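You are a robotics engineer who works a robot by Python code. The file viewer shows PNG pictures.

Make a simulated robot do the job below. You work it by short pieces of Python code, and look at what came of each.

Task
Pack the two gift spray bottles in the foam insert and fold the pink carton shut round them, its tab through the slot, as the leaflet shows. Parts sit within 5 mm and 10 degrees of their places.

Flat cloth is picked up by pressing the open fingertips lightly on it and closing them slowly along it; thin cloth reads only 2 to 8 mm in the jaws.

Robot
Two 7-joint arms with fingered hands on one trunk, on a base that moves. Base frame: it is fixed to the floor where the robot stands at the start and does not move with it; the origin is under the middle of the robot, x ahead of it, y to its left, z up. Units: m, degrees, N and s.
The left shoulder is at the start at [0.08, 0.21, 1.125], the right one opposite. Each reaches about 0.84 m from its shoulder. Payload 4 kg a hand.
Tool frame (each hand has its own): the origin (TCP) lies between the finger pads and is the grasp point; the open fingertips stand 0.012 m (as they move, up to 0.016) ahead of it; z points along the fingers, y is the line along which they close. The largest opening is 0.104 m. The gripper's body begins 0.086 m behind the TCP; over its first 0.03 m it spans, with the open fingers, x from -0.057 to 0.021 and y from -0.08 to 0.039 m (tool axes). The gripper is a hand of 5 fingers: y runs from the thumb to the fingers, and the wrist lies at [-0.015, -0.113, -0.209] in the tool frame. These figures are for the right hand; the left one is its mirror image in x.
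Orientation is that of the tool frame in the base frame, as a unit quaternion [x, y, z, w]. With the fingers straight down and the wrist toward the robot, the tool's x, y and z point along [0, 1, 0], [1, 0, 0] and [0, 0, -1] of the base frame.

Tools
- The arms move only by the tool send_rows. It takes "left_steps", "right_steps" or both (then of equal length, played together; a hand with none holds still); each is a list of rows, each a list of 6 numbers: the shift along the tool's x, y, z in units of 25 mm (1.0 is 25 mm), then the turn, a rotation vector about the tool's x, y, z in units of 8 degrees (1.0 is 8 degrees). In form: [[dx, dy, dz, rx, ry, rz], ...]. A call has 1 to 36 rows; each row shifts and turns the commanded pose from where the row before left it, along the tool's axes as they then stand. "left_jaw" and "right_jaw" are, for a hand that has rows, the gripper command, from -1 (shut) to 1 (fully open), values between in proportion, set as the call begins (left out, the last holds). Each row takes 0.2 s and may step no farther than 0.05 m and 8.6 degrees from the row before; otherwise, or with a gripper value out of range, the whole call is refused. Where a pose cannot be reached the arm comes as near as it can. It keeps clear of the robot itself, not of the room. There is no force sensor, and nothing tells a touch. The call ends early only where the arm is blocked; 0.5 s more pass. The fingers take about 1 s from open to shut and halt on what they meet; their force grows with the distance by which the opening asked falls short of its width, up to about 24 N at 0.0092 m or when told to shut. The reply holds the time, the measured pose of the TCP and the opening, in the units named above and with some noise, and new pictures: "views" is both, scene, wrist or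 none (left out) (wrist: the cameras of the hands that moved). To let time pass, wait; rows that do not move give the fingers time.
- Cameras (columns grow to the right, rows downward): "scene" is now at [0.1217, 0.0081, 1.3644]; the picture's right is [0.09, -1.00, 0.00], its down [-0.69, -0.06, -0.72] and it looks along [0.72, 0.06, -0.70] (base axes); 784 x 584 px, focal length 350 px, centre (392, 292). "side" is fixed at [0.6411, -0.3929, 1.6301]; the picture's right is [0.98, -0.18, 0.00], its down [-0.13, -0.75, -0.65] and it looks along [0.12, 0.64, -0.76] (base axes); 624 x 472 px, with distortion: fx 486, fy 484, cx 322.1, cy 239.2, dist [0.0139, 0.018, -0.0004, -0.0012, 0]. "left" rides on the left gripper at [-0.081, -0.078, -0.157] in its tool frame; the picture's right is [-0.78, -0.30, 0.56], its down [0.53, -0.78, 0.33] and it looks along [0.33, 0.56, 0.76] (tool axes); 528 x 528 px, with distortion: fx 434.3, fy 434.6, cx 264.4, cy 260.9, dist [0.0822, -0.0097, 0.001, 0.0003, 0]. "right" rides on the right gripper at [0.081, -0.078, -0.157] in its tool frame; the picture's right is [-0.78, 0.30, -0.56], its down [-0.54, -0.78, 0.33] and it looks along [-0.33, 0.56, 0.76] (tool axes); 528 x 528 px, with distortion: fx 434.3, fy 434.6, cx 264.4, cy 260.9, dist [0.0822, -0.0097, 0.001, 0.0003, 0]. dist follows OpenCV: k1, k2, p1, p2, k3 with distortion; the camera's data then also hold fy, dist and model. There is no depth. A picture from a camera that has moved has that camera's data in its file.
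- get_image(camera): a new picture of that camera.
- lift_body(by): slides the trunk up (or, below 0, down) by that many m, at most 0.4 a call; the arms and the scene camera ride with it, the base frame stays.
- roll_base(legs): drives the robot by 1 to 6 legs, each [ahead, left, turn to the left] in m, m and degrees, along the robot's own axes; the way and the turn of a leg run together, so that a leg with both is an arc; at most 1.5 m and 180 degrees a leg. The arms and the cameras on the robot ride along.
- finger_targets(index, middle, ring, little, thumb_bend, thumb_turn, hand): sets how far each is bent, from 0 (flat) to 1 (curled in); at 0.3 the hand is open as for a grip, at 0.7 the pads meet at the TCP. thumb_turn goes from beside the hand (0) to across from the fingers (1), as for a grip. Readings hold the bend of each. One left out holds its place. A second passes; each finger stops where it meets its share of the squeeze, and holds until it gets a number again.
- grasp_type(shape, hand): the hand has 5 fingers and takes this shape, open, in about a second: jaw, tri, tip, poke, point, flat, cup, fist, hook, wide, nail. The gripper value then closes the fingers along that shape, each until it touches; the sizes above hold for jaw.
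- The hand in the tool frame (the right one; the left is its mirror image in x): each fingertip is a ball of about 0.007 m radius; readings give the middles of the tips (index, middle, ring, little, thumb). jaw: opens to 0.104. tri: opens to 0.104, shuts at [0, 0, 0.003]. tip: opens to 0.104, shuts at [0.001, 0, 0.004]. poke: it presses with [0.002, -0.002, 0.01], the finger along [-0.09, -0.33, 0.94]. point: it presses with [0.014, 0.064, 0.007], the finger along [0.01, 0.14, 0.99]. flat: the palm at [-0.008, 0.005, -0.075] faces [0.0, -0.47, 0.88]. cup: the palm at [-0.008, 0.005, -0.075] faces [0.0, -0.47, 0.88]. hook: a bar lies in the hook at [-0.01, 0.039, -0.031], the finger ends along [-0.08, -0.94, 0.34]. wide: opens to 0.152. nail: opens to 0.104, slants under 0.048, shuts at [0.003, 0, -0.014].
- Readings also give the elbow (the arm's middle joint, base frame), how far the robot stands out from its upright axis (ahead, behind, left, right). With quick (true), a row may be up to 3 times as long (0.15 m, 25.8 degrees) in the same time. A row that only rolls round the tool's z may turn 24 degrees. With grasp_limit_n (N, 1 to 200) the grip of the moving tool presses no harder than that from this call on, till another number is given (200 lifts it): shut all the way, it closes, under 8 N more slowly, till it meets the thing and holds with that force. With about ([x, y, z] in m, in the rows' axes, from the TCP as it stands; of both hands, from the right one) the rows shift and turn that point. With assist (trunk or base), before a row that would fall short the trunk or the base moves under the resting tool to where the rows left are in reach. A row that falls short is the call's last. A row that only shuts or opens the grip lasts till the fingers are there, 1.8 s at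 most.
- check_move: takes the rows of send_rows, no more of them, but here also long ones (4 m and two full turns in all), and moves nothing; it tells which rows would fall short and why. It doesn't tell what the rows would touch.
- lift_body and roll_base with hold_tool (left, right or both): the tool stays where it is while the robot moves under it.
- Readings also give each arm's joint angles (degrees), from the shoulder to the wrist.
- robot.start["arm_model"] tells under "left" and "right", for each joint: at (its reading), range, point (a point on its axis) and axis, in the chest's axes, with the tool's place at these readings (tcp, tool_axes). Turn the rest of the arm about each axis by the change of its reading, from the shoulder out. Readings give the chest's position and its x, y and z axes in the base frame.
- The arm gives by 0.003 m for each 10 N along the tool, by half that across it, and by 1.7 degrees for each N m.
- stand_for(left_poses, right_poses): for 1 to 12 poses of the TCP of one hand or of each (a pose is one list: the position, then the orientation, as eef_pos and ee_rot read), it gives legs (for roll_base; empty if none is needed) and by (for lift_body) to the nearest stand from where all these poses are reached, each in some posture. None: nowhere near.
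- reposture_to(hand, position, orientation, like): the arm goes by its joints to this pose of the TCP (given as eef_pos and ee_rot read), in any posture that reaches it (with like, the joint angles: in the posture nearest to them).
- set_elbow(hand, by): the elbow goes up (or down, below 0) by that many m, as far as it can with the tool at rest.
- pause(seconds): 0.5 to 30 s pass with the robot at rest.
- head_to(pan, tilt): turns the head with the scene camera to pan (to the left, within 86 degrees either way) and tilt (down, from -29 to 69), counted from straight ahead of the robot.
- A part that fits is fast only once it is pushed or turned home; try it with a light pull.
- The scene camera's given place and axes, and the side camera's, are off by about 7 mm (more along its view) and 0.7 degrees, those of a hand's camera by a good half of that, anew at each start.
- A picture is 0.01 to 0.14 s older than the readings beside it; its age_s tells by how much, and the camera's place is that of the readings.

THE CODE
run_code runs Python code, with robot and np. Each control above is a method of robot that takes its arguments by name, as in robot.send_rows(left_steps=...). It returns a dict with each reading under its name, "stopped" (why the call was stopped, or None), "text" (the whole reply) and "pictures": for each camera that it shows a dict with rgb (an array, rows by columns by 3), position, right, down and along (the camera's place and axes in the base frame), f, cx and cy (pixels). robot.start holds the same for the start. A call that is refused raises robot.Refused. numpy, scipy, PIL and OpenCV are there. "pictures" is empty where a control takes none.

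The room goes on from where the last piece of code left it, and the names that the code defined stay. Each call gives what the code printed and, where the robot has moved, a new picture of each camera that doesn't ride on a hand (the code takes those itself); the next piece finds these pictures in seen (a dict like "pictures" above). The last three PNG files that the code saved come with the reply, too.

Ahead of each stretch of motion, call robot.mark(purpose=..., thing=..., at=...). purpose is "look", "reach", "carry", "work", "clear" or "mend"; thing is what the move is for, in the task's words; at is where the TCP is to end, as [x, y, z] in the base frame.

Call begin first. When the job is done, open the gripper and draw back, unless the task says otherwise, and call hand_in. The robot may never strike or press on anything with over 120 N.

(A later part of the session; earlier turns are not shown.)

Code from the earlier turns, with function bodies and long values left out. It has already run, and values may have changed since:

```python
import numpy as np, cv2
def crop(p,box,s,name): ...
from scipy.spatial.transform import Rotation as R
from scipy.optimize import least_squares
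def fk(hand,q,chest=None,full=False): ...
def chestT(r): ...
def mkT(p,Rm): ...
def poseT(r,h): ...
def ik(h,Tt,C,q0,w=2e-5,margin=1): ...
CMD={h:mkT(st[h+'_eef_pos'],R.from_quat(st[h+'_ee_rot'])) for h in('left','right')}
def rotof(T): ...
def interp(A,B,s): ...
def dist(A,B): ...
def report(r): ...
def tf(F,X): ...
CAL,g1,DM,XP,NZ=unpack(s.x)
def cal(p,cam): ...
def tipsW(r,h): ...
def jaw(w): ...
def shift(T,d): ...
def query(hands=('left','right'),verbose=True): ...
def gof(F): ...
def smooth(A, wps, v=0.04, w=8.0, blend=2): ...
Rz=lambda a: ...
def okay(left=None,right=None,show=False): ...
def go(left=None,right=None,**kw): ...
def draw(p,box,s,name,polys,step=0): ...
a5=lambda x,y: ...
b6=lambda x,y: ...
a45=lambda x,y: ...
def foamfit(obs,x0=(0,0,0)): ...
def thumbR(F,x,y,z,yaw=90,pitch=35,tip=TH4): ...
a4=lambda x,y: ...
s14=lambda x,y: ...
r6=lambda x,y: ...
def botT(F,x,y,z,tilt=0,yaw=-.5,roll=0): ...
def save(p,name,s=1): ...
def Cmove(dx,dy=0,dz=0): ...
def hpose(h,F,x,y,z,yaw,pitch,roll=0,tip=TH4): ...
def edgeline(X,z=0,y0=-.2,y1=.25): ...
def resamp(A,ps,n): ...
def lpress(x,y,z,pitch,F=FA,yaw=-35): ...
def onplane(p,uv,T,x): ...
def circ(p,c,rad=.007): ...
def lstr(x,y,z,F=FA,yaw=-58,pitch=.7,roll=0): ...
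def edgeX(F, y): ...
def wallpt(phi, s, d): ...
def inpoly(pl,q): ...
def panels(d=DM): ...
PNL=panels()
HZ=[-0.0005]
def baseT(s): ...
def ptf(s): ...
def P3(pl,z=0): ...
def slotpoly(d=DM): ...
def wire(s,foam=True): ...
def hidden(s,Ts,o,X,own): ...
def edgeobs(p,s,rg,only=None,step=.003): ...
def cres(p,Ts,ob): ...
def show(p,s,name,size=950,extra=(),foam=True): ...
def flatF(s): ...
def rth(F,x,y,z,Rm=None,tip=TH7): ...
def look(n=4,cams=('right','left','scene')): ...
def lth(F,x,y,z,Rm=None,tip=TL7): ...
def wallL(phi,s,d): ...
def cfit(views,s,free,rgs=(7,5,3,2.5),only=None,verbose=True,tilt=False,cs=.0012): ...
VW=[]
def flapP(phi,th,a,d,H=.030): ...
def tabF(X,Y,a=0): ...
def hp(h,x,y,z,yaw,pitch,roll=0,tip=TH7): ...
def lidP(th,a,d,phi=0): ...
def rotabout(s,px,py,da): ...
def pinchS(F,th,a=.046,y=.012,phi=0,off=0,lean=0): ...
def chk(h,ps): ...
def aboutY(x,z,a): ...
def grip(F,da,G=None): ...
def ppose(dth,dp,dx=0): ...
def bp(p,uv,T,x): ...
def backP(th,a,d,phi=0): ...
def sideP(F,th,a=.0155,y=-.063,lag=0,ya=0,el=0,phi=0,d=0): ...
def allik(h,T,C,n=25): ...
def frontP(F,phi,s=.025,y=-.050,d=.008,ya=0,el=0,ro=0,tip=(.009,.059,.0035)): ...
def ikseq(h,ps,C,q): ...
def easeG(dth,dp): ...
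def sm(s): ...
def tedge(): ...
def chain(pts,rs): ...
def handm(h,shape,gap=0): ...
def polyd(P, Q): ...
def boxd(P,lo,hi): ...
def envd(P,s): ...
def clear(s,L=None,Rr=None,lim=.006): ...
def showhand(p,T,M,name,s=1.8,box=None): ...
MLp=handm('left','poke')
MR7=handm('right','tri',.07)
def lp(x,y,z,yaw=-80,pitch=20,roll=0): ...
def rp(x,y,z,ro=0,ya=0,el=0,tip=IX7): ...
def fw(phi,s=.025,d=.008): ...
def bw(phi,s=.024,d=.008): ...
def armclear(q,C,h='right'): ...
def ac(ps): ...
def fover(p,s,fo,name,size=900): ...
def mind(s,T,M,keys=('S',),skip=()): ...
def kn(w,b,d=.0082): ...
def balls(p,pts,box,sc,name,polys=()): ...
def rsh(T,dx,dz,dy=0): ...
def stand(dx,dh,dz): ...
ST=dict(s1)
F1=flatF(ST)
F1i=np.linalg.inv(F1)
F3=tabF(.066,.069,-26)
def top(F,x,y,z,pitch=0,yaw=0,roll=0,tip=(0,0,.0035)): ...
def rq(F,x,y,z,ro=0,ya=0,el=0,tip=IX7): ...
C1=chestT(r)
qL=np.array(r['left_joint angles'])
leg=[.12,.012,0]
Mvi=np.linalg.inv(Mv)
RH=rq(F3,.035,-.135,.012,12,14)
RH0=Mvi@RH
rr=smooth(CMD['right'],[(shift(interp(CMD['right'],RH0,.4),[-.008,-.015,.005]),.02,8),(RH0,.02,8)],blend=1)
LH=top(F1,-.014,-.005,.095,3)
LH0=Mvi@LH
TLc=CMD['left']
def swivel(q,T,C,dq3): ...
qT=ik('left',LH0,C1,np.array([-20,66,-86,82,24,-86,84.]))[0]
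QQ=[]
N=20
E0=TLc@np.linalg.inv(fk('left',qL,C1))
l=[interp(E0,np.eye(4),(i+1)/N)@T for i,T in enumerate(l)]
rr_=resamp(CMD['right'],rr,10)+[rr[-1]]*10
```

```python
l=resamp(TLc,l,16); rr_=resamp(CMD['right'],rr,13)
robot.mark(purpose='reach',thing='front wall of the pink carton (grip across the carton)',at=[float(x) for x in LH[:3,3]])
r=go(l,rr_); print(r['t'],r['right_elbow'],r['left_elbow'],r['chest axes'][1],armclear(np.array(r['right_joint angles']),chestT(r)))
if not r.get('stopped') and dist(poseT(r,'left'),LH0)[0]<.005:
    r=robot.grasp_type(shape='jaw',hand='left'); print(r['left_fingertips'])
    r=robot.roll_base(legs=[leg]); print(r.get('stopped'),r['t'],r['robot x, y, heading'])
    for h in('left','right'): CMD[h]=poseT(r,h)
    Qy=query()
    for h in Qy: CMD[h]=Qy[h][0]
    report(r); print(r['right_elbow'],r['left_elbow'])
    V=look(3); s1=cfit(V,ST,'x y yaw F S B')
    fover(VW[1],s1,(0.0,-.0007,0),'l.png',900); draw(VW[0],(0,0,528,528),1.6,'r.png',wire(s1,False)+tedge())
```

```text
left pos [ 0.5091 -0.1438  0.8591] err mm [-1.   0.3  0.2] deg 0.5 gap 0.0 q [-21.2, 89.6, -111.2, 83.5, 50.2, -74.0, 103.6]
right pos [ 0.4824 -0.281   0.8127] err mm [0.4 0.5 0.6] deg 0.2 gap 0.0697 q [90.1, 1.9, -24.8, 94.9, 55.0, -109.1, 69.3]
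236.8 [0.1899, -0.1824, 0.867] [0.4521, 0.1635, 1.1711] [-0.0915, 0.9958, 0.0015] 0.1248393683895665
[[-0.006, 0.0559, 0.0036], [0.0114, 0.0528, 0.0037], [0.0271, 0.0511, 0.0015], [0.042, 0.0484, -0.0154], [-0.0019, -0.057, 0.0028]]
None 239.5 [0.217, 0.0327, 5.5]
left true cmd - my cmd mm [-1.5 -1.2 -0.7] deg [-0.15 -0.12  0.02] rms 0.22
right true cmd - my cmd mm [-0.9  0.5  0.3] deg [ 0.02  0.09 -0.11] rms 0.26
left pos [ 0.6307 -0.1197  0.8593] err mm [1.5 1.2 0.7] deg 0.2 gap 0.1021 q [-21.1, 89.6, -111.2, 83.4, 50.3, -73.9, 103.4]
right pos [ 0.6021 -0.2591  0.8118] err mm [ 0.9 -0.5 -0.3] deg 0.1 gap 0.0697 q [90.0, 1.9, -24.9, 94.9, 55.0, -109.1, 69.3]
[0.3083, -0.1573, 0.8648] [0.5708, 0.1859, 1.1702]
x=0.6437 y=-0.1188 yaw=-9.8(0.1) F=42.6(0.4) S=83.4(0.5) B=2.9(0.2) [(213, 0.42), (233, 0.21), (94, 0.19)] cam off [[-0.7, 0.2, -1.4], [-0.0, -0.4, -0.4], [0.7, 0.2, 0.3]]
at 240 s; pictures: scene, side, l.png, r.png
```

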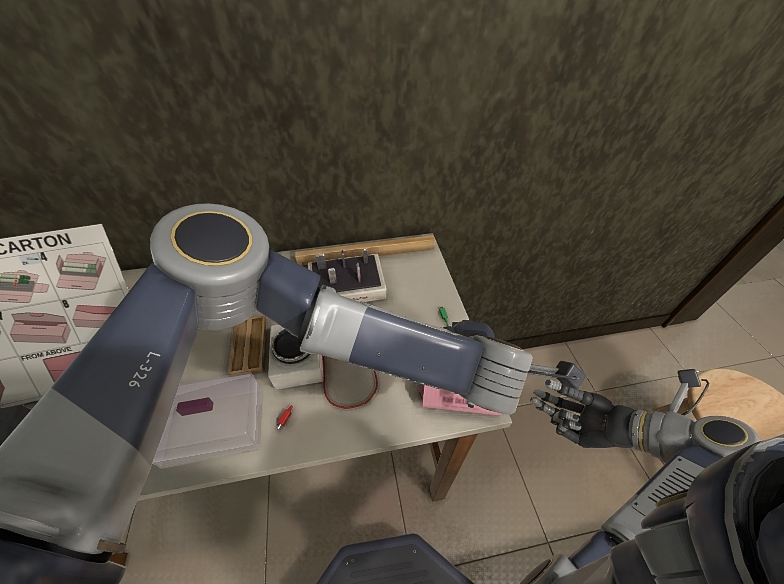

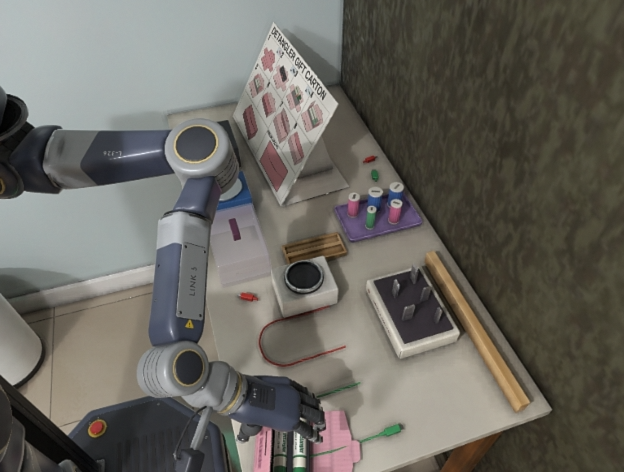

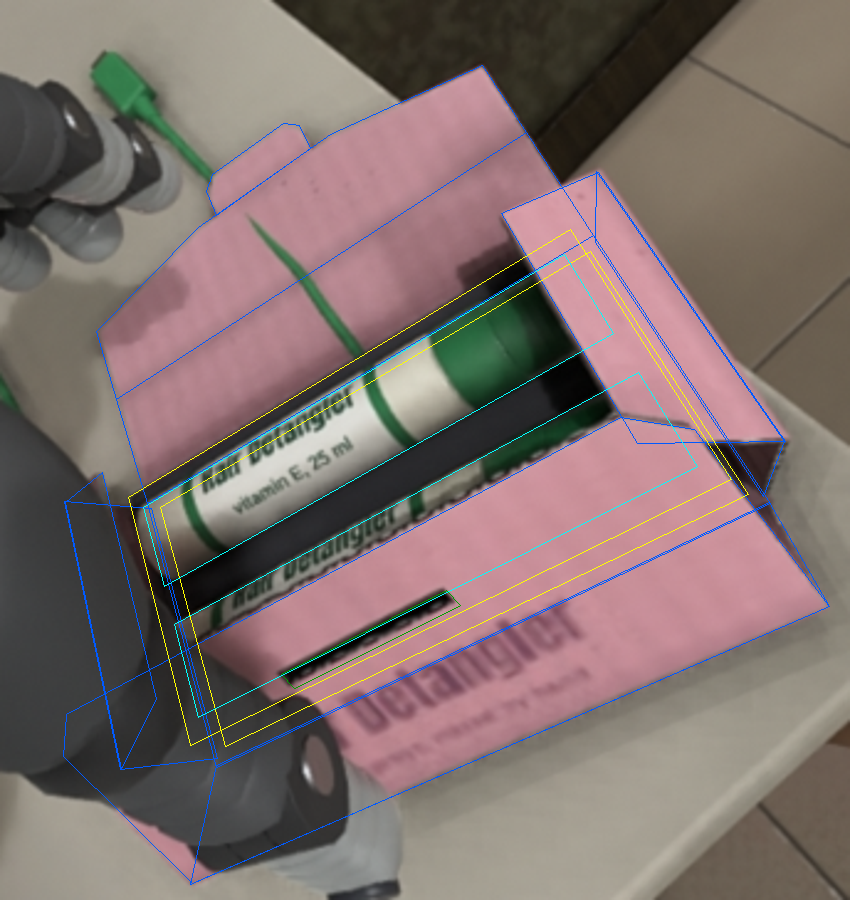

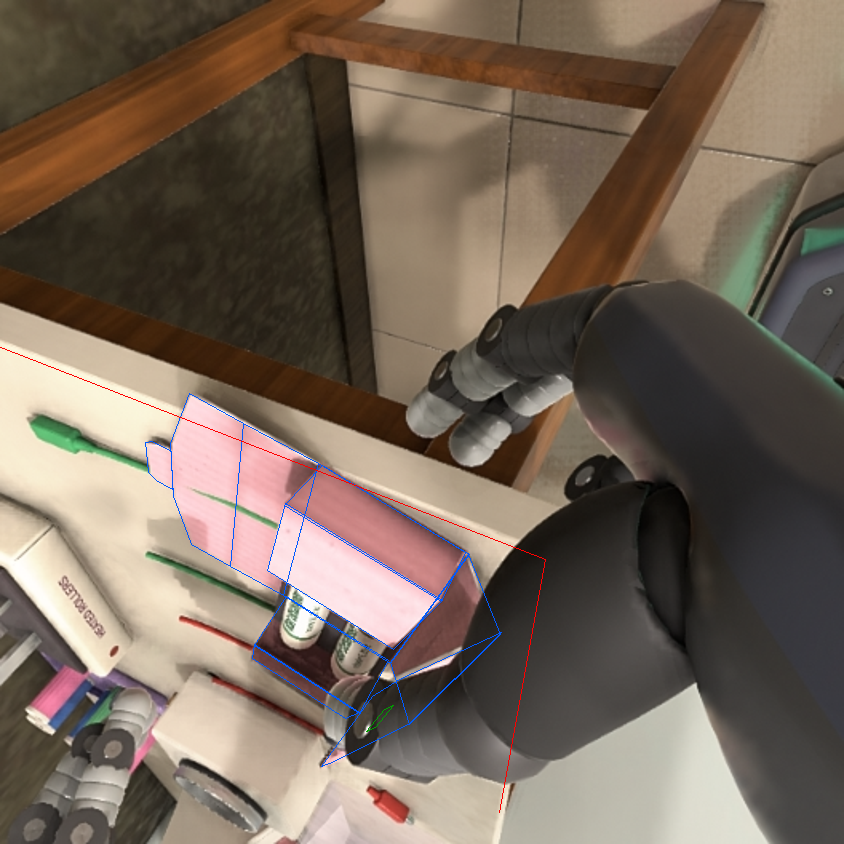

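```python
ST=dict(s1,F=43.3,S=82.5,x=.6436,y=-.1186,yaw=-9.7); F1=flatF(ST); F1i=np.linalg.inv(F1)
MLo=handm('left','jaw',.098)
TS=top(F1,-.0165,-.004,.0195,3.5)
l=smooth(CMD['left'],[(shift(TS,[0,0,.03]),.02,6),(TS,.008,6)],blend=1)
print([clear(ST,(T,MLo),(CMD['right'],MR7),lim=.005) for T in l])
r=go(l,left_jaw=jaw(.099)); print(r['t'],(tf(F1i,tipsW(r,'left'))*1000).round(1).tolist())
V=look(2); s1=cfit(V,ST,'x y yaw F S')
fover(VW[1],s1,(0.0,-.0007,0),'l.png',900)
```

```text
['', '', '', '', '', '', 'Lindex-foam:4.2 Lmid-foam:4.2']
left pos [ 0.6254 -0.1196  0.7848] err mm [-1.1  0.1  1.4] deg 0.1 gap 0.0969 q [-23.6, 80.3, -117.2, 77.6, 41.2, -68.6, 109.4]
right pos [ 0.6005 -0.2593  0.8127] err mm [-0.7 -0.7  0.6] deg 0.1 gap 0.0697 q [90.1, 1.8, -24.8, 94.4, 54.8, -108.8, 68.8]
241.4 [[38.9, -10.2, 24.3], [40.2, 6.9, 23.0], [39.1, 24.7, 27.7], [36.8, 38.9, 46.5], [-74.2, -4.3, 19.5]]
x=0.6437 y=-0.1181 yaw=-9.5(0.1) F=43.1(0.2) S=82.8(0.3) [(238, 0.53), (197, 0.32), (110, 0.14)] cam off [[-0.5, 0.6, -1.7], [0.3, -0.5, -0.8], [0.2, -0.2, 0.3]]
at 241 s; pictures: scene, side, l.png
```

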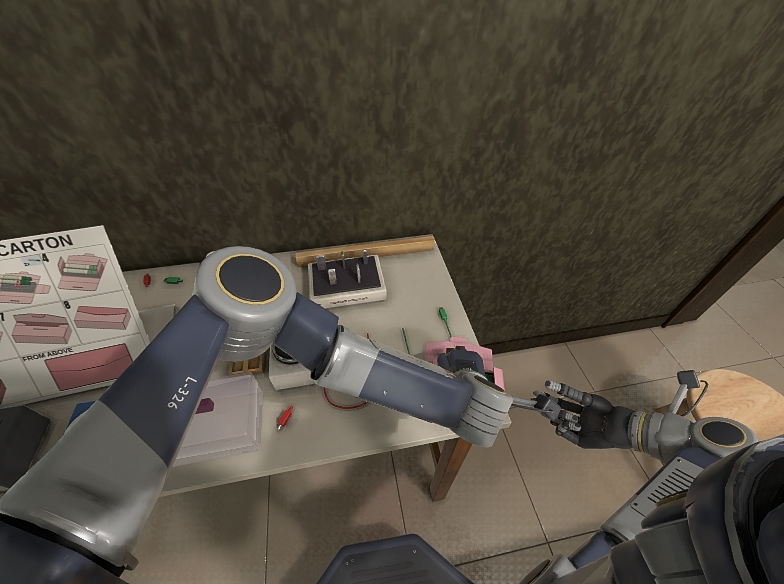

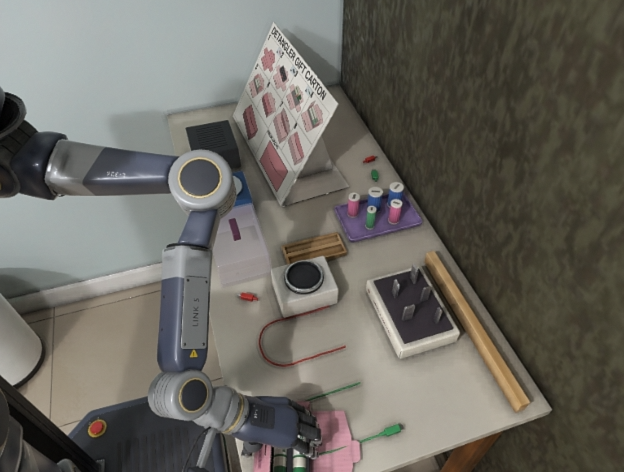

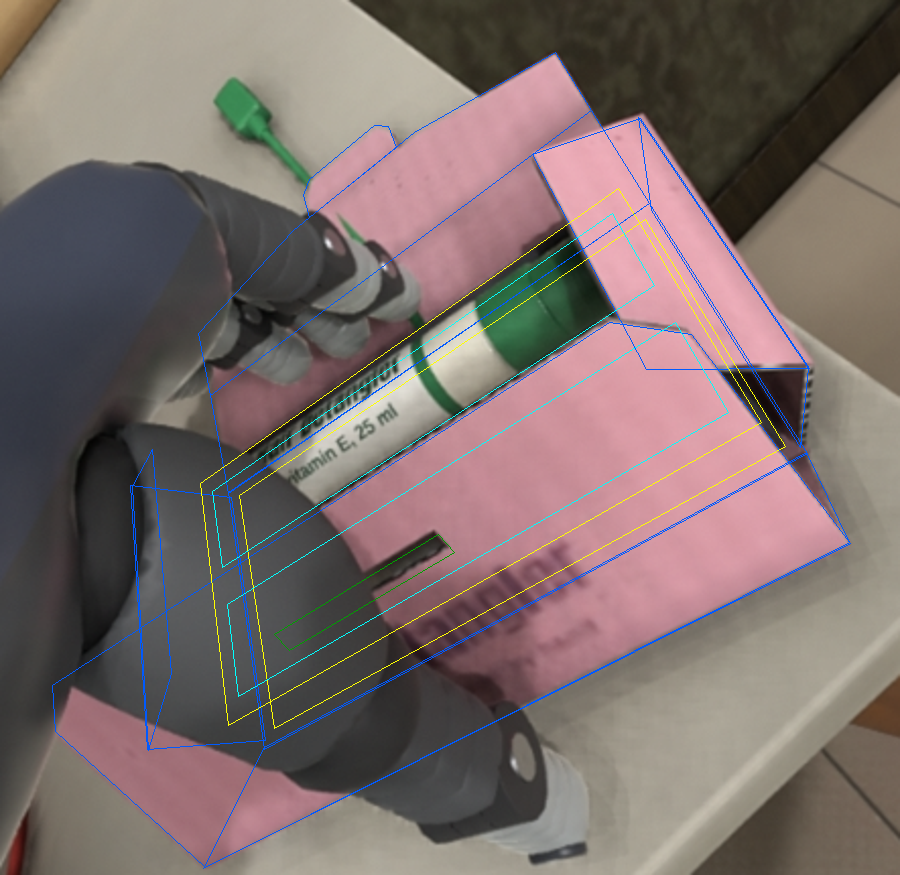

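```python
import inspect
V=look(3)
from PIL import Image
Image.fromarray(V[1]['rgb']).resize((1000,1000),Image.LANCZOS).save('l.png')
Image.fromarray(V[0]['rgb']).resize((1000,1000),Image.LANCZOS).save('r.png')
p=robot.get_image(camera='side')['pictures']['side']
Image.fromarray(p['rgb']).resize((1248,944),Image.LANCZOS).save('s.png')
```

```text
at 241 s; pictures: l.png, r.png, s.png
```

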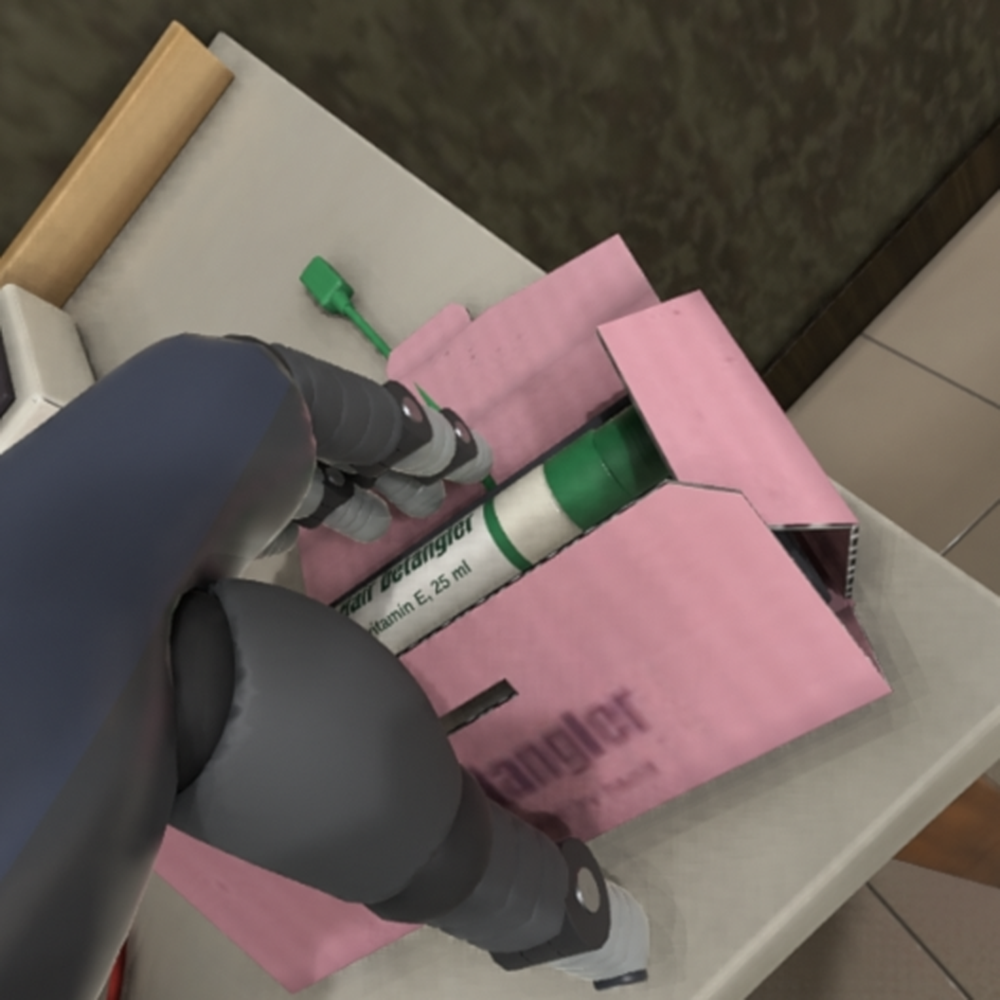

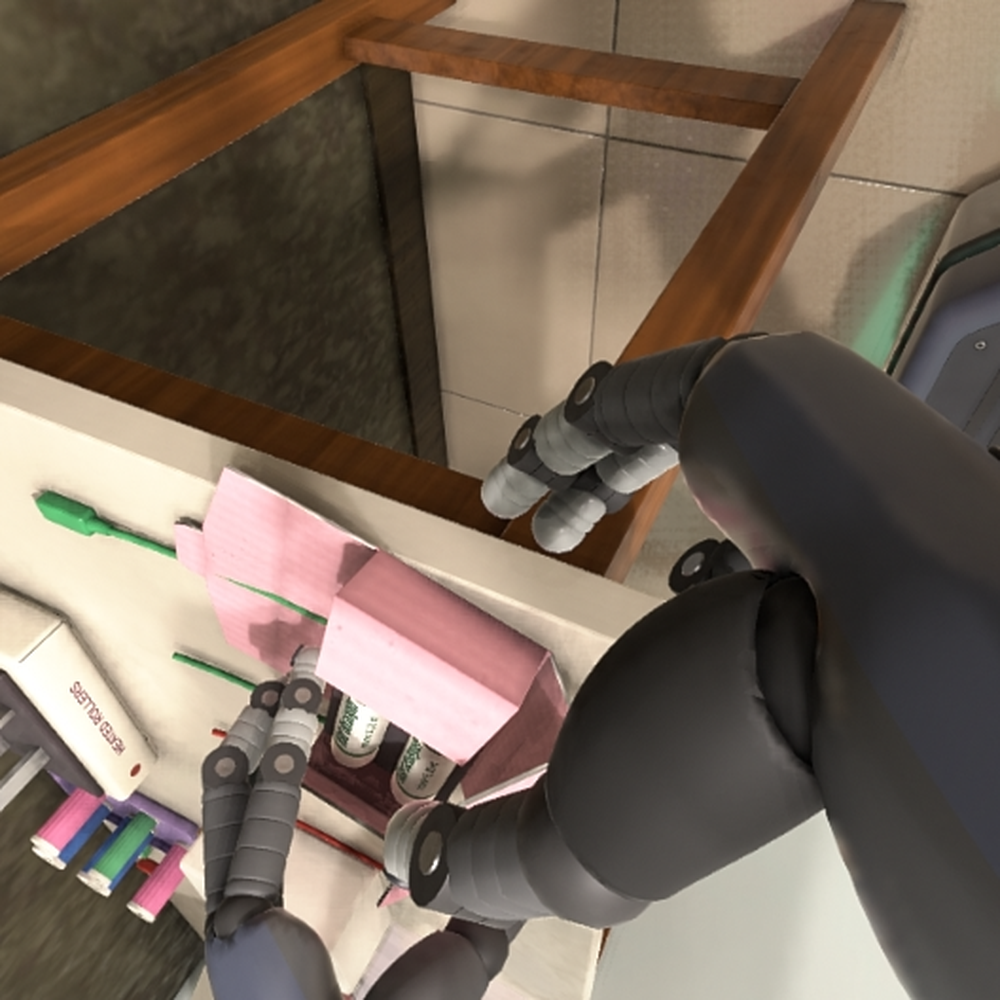

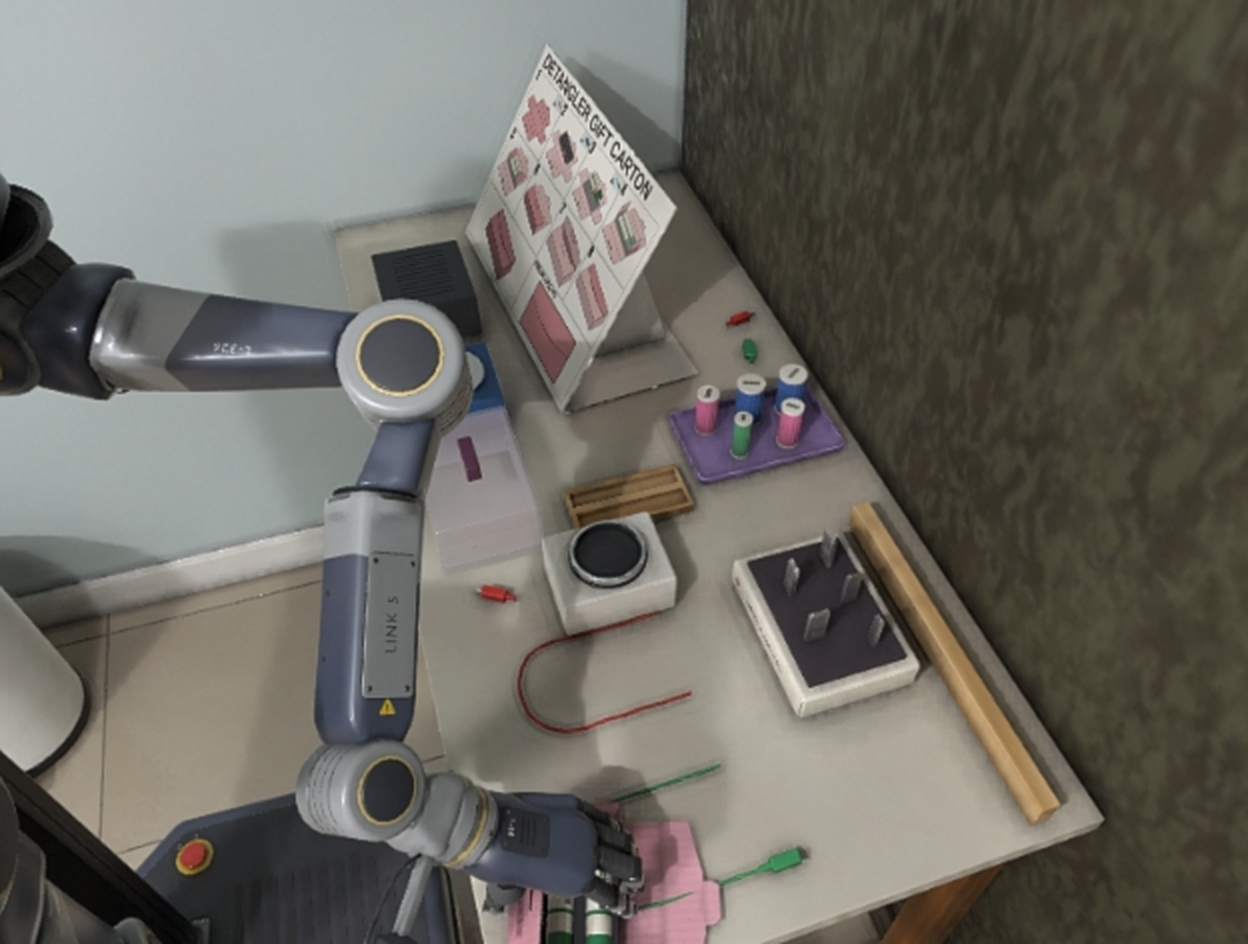

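```python
ps=[]
N=16
for i in range(1,N+1):
    s=np.clip((i-1)/(N-1),0,1)
    u=(np.sin(np.radians(43+47*s))-np.sin(np.radians(43)))/(1-np.sin(np.radians(43)))
    ps.append(top(F1,-.0165,-.004,.0195+.0042*u,3.5-6*u))
robot.mark(purpose='work',thing='front wall of the pink carton',at=[float(v) for v in ps[-1][:3,3]])
r=go(left=ps,left_jaw=jaw(.052),grasp_limit_n=7.5)
print((tf(np.linalg.inv(F1),tipsW(r,'left'))*1000).round(1))
V=look(3)
Image.fromarray(V[1]['rgb']).resize((1000,1000),Image.LANCZOS).save('l.png')
Image.fromarray(V[0]['rgb']).resize((1000,1000),Image.LANCZOS).save('r.png')
```

```text
left pos [ 0.6277 -0.1203  0.7901] err mm [ 0.9 -0.5  2.5] deg 0.6 gap 0.0613 q [-22.2, 81.0, -114.1, 75.5, 48.2, -66.8, 101.8]
right pos [ 0.6005 -0.2592  0.8128] err mm [-0.7 -0.6  0.7] deg 0.1 gap 0.0697 q [90.1, 1.8, -24.8, 94.4, 54.8, -108.8, 68.8]
[[ 22.4 -10.5  24.1]
 [ 24.1   6.4  24.4]
 [ 21.   23.   28.1]
 [ 19.3  38.   40.2]
 [-52.6  -4.4  28.8]]
at 250 s; pictures: scene, side, l.png, r.png
```

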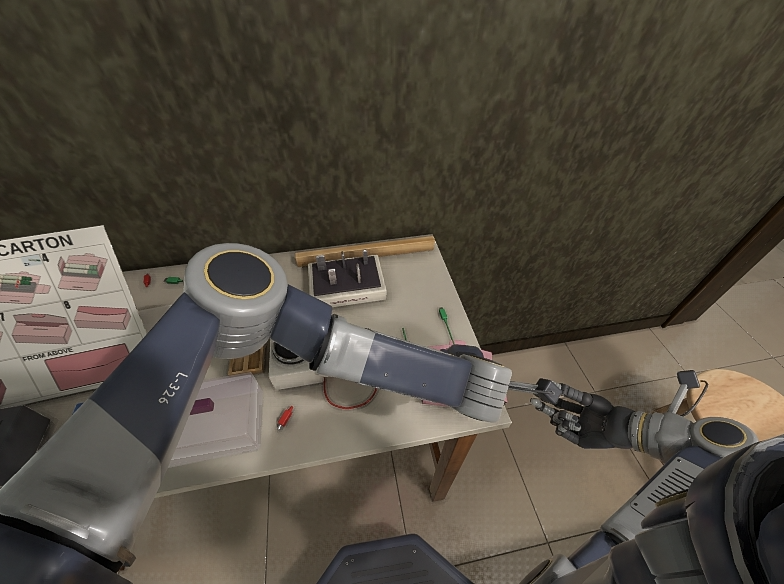

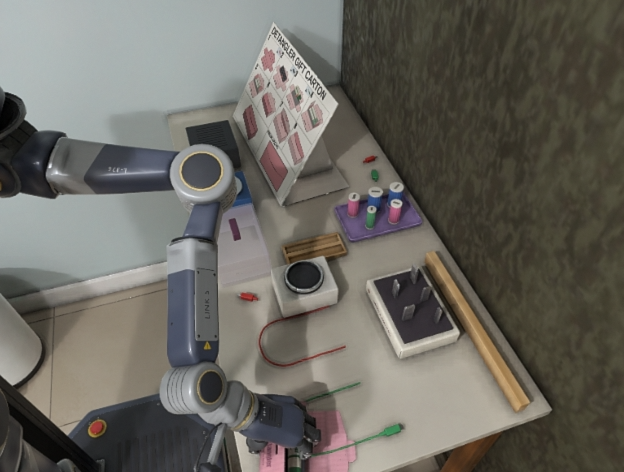

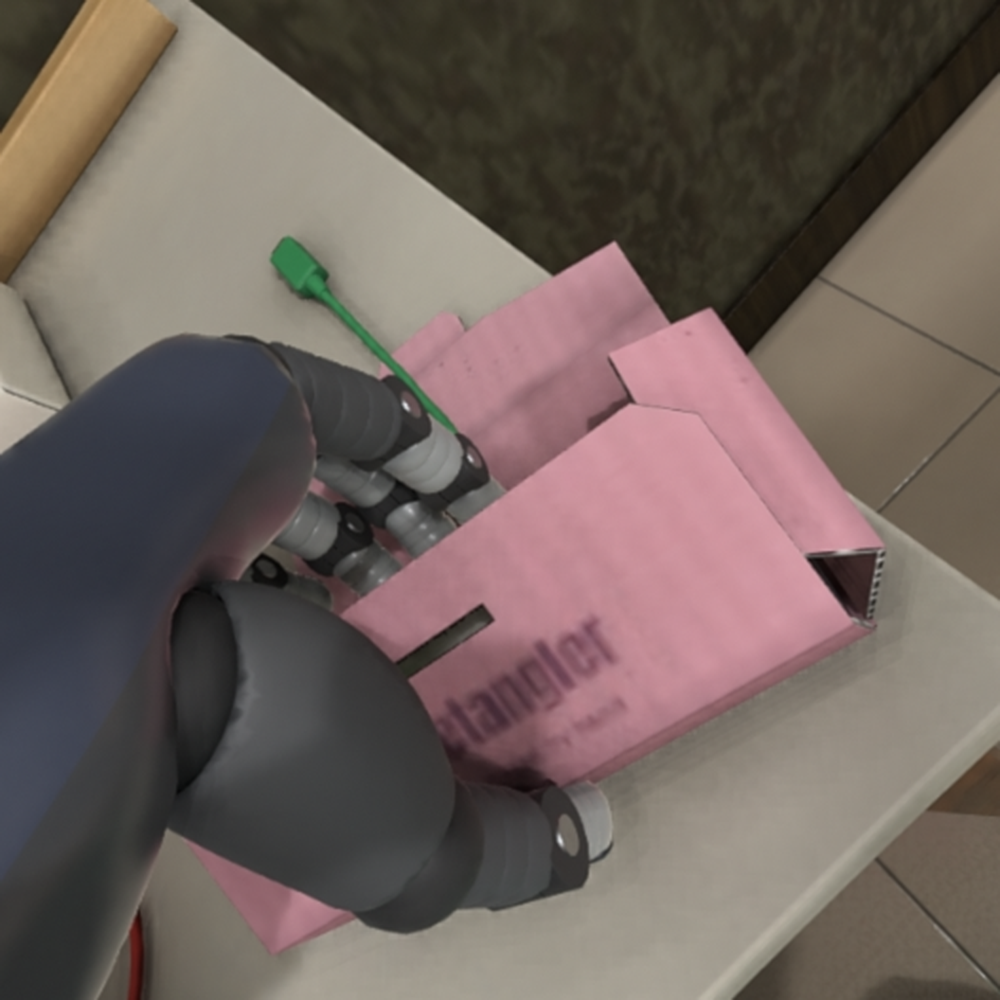

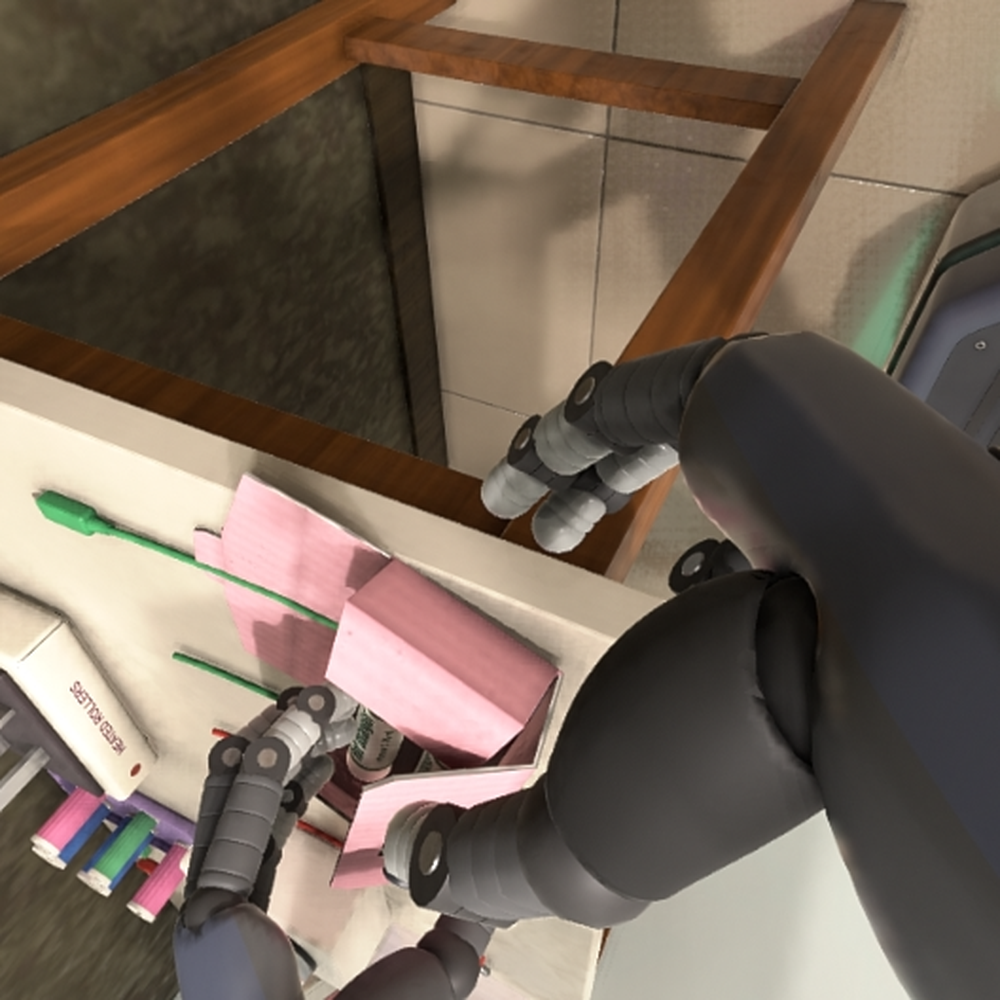

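```python
g=gof(F1@mkT([-.0105,0,0],Rz(0)))
best=[]
for F0,S0 in((85,70),(88,75),(80,80)):
    s=dict(ST,x=g[0],y=g[1],F=F0,S=S0)
    s=cfit(V[:2],s,'x y yaw wR dR F S B',rgs=(10,7,5,3,2.5))
    best.append(s)
s=best[0]
s=cfit(V[:2],s,'x y yaw wR dR F S B z ry rx',rgs=(5,3,2.5))
show(VW[0],s,'a.png');show(VW[1],s,'b.png')
print(s)
```

```text
x=0.6375 y=-0.1158 yaw=-8.7(0.1) wR=68.0(0.3) dR=60.8(1.5) F=76.5(0.2) S=74.2(0.7) B=0.1(0.2) [(204, 0.76), (140, 0.18)] cam off [[-1.1, -0.3, -1.8], [1.0, 0.3, -1.9]]
x=0.6376 y=-0.1158 yaw=-8.7(0.1) wR=68.0(0.3) dR=60.5(1.5) F=76.5(0.2) S=74.4(0.7) B=0.1(0.2) [(199, 0.73), (142, 0.2)] cam off [[-1.2, -0.3, -1.7], [1.1, 0.3, -1.9]]
x=0.6375 y=-0.1158 yaw=-8.7(0.1) wR=68.2(0.3) dR=78.6(1.3) F=76.5(0.2) S=75.9(0.6) B=0.1(0.2) [(199, 0.73), (136, 0.19)] cam off [[-1.0, -0.4, -1.7], [0.9, 0.3, -1.8]]
x=0.6372 y=-0.1160 yaw=-8.7(0.1) wR=68.1(0.3) dR=65.8(1.4) F=74.5(0.3) S=78.3(0.8) B=2.9(0.5) z=0.7629 ry=2.0(0.3) rx=-0.2(0.1) [(216, 0.56), (139, 0.17)] cam off [[-1.2, -0.2, -0.0], [1.2, 0.2, -0.2]]
{'x': 0.6371520273555634, 'y': -0.11595122157757413, 'z': 0.7628600962858828, 'yaw': -8.688315073754673, 'rx': -0.2473733017232163, 'ry': 2.023663417184528, 'wR': 68.14979417849796, 'dR': 65.77829967297968, 'wL': 76.0, 'dL': 74.5, 'F': 74.48604652637887, 'S': 78.28568909760128, 'B': 2.883130864431273, 'T': 0.0, 'tab': 0.0}
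at 250 s; pictures: a.png, b.png
```

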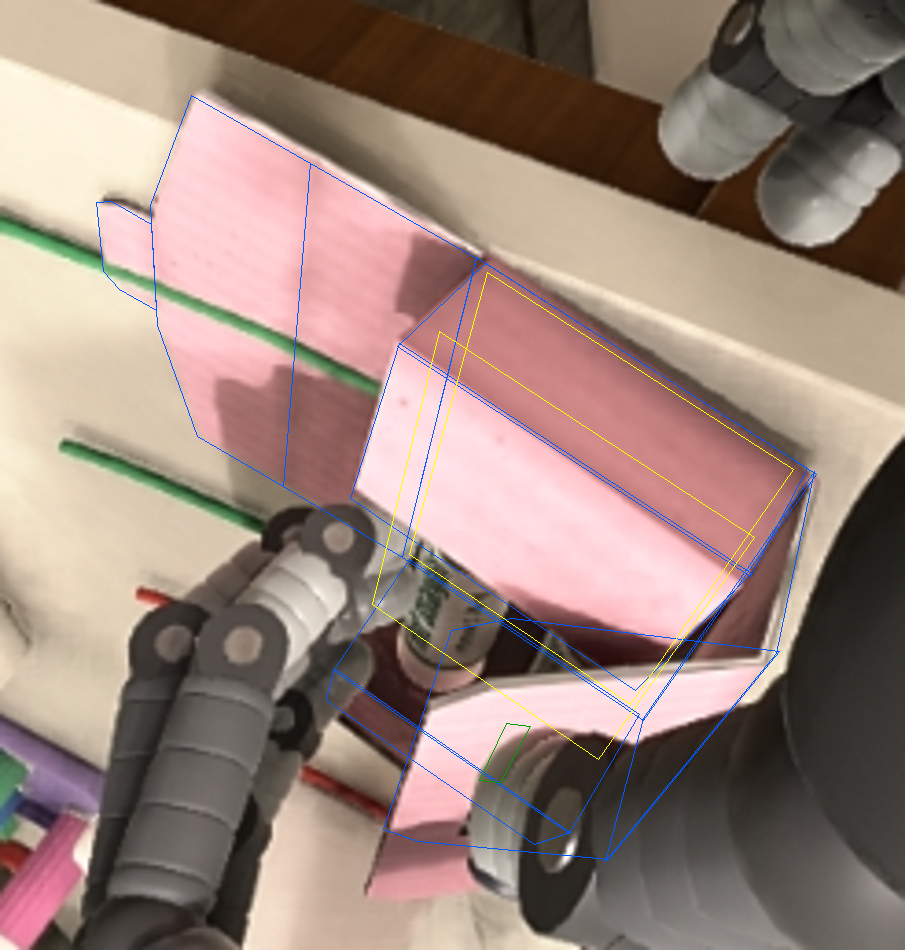

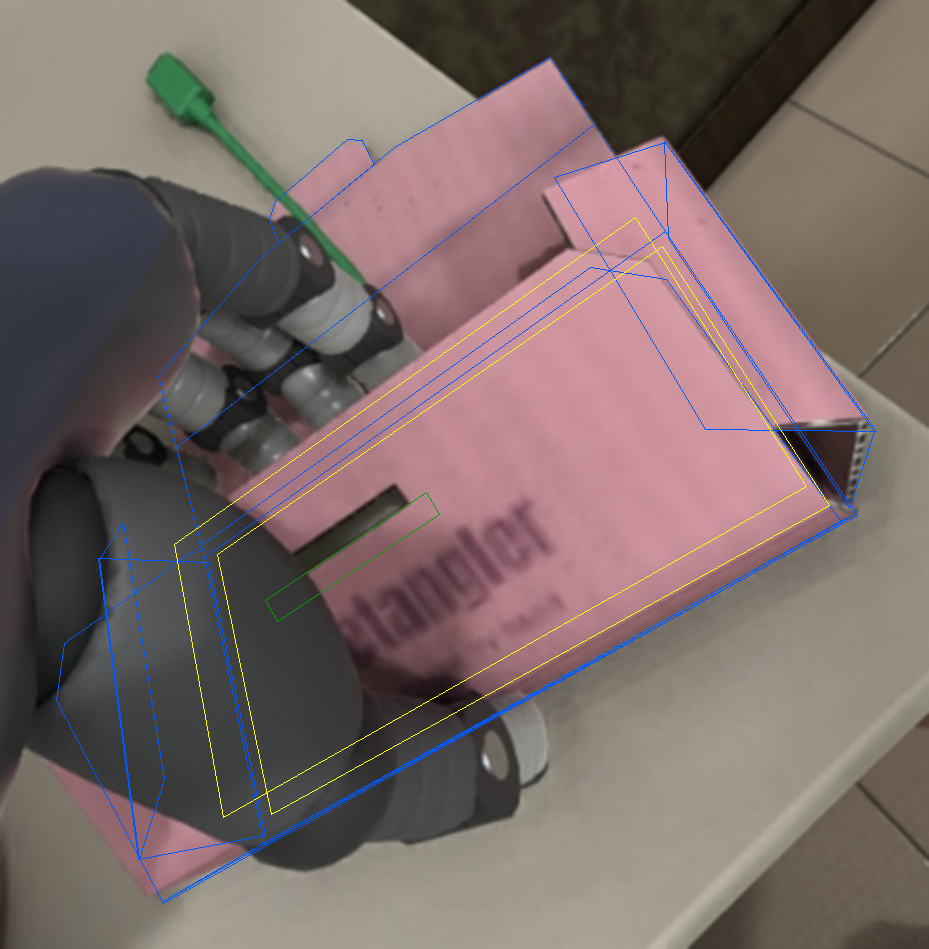

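```python
res=[]
for F0,S0 in((79,80),(80,76),(82,78),(83,74),(78,84)):
    s=dict(ST,x=.6372,y=-.116,yaw=-8.7,F=F0,S=S0,wR=69,dR=73,ry=2,z=.762)
    s=cfit(V[:2],s,'x y yaw wR dR F S B z ry',rgs=(5,4,3,2.5))
    res.append((s,list(VW)))
s,vw=res[1]
show(vw[0],s,'a.png',foam=False);show(vw[1],s,'b.png',foam=False)
```

```text
x=0.6366 y=-0.1161 yaw=-8.6(0.1) wR=68.4(0.2) dR=75.1(0.9) F=77.4(0.3) S=79.0(0.7) B=4.1(0.5) z=0.7648 ry=3.6(0.3) [(207, 0.58), (166, 0.19)] cam off [[-1.6, 0.0, 0.5], [1.6, -0.0, -0.8]]
x=0.6366 y=-0.1163 yaw=-8.6(0.1) wR=68.5(0.2) dR=74.9(0.9) F=78.1(0.3) S=64.2(0.6) B=3.0(0.5) z=0.7648 ry=3.0(0.3) [(216, 0.62), (191, 0.24)] cam off [[-1.5, 0.2, 0.6], [1.6, -0.2, -0.9]]
x=0.6362 y=-0.1170 yaw=-8.7(0.1) wR=68.5(0.3) dR=76.7(0.8) F=80.1(0.3) S=77.3(0.5) B=4.4(0.5) z=0.7656 ry=4.1(0.3) [(203, 0.74), (155, 0.23)] cam off [[-1.5, 0.9, 0.5], [1.5, -0.9, -0.9]]
x=0.6362 y=-0.1170 yaw=-8.6(0.1) wR=68.6(0.2) dR=76.1(0.8) F=79.7(0.3) S=76.2(0.5) B=4.5(0.5) z=0.7654 ry=4.0(0.3) [(205, 0.73), (158, 0.21)] cam off [[-1.4, 0.9, 0.5], [1.4, -0.9, -0.8]]
x=0.6367 y=-0.1158 yaw=-8.6(0.1) wR=68.3(0.2) dR=71.6(1.2) F=77.1(0.3) S=80.5(0.7) B=4.8(0.5) z=0.7644 ry=3.9(0.3) [(211, 0.52), (157, 0.16)] cam off [[-1.6, -0.3, 0.5], [1.6, 0.3, -0.7]]
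at 250 s; pictures: a.png, b.png
```

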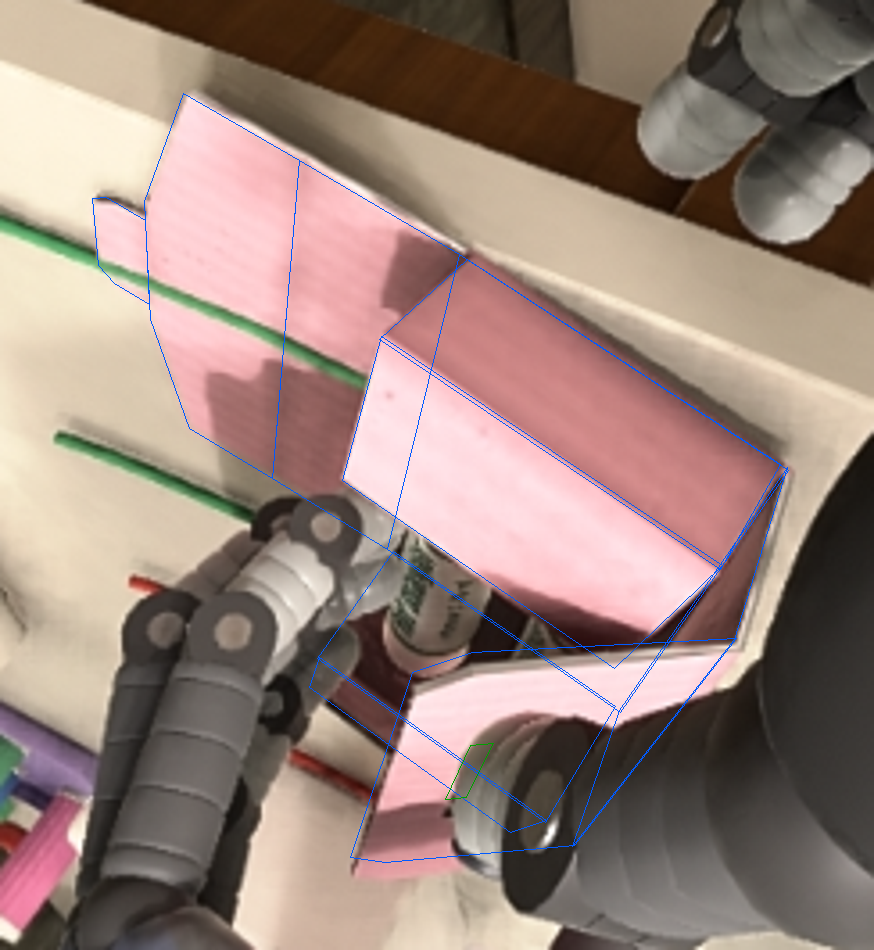

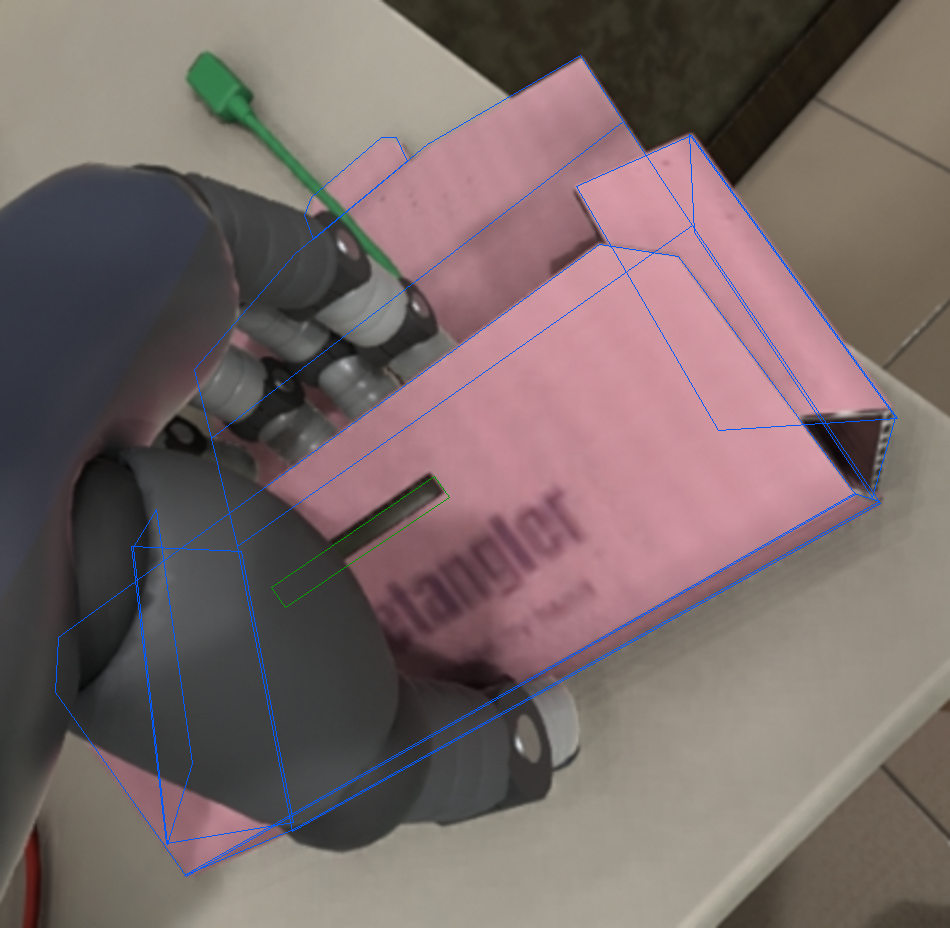

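```python
for k in PNL: print(k,PNL[k][0],np.round(np.array(PNL[k][1])*1000,1),PNL[k][2],np.round(np.array(PNL[k][3])*1000,1).tolist())
print(HZ,DM)
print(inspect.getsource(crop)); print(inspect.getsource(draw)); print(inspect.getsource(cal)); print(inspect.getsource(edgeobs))
def zoom(p,box,name,k=None):
    im=Image.fromarray(p['rgb']).crop(box); k=k or 1000/max(im.size)
    im.resize((int(im.size[0]*k),int(im.size[1]*k)),Image.BICUBIC).save(name)
V=look(8)
zoom(V[1],(300,140,500,380),'a.png',4)
zoom(V[0],(150,270,330,480),'b.png',5)
```

```text
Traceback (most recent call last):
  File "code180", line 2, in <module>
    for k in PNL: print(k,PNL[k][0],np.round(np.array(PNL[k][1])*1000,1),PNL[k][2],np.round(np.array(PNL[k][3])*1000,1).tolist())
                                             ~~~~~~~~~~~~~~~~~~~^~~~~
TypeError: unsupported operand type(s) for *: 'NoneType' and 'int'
at 250 s; pictures: none, as the robot has not moved
```

```python
for k in PNL: print(k,PNL[k][0],PNL[k][1],PNL[k][2],np.round(np.array(PNL[k][3])*1000,1).tolist())
print(HZ,DM)
def zoom(p,box,name,k=None):
    im=Image.fromarray(np.clip(p['rgb'],0,255).astype(np.uint8)).crop(box); k=k or 1000/max(im.size)
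    im.resize((int(im.size[0]*k),int(im.size[1]*k)),Image.BICUBIC).save(name)
V=look(8)
zoom(V[1],(300,140,500,380),'a.png',4)
zoom(V[0],(150,270,330,480),'b.png',5)
```

```text
base None None None [[-35.2, -71.3], [35.2, -71.3], [35.2, 71.3], [-35.2, 71.3]]
wR base (0, np.float64(-0.07127795456012645)) (-1, 0) [[-33.5, -71.3], [-33.5, -101.3], [33.5, -101.3], [33.5, -71.3]]
dR wR (0, np.float64(-0.10125799953604693)) (-1, 0) [[-33.5, -101.3], [-27.5, -127.3], [27.5, -127.3], [33.5, -101.3]]
wL base (0, np.float64(0.07127795456012645)) (1, 0) [[33.5, 71.3], [33.5, 101.3], [-33.5, 101.3], [-33.5, 71.3]]
dL wL (0, np.float64(0.10125799953604693)) (1, 0) [[33.5, 101.3], [27.5, 127.3], [-27.5, 127.3], [-33.5, 101.3]]
F base (np.float64(-0.03519493788618215), 0) (0, 1) [[-35.2, 71.3], [-67.6, 71.3], [-67.6, -71.3], [-35.2, -71.3]]
S F (np.float64(-0.06763679657933727), 0) (0, 1) [[-67.6, 71.3], [-110.5, 71.3], [-118.8, 63.0], [-118.8, -63.0], [-110.5, -71.3], [-67.6, -71.3]]
B base (np.float64(0.03519493788618215), 0) (0, -1) [[35.2, -71.3], [69.7, -71.3], [69.7, 71.3], [35.2, 71.3]]
T B (np.float64(0.06974853105083678), 0) (0, -1) [[69.7, -71.3], [94.9, -71.3], [105.3, -25.2], [105.3, 25.2], [94.9, 71.3], [69.7, 71.3]]
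tab T (np.float64(0.10529778530943334), 0) (0, -1) [[105.3, -18.0], [115.0, -18.0], [119.0, -14.0], [119.0, 14.0], [115.0, 18.0], [105.3, 18.0]]
[-0.0005] {'W': np.float64(0.0703898757723643), 'L': np.float64(0.1425559091202529), 'Hf': np.float64(0.03244185869315513), 'A': np.float64(0.05113195379964891), 'ch': np.float64(0.008273567794304607), 'Hb': np.float64(0.03455359316465464), 'B1': np.float64(0.025171966519759493), 'B2': np.float64(0.03554925425859657), 'w1': np.float64(0.025204662547691745), 'Tl': np.float64(0.013723854472838536), 'w2': np.float64(0.018037474813561005), 'He': np.float64(0.02998004497592048), 'we': np.float64(0.03346444520577651), 'Dl': np.float64(0.026013279827072185), 'wd': np.float64(0.02752117518300341), 'sx': np.float64(0.034), 'sw': np.float64(0.0042), 'sl': np.float64(0.038)}
at 254 s; pictures: a.png, b.png
```

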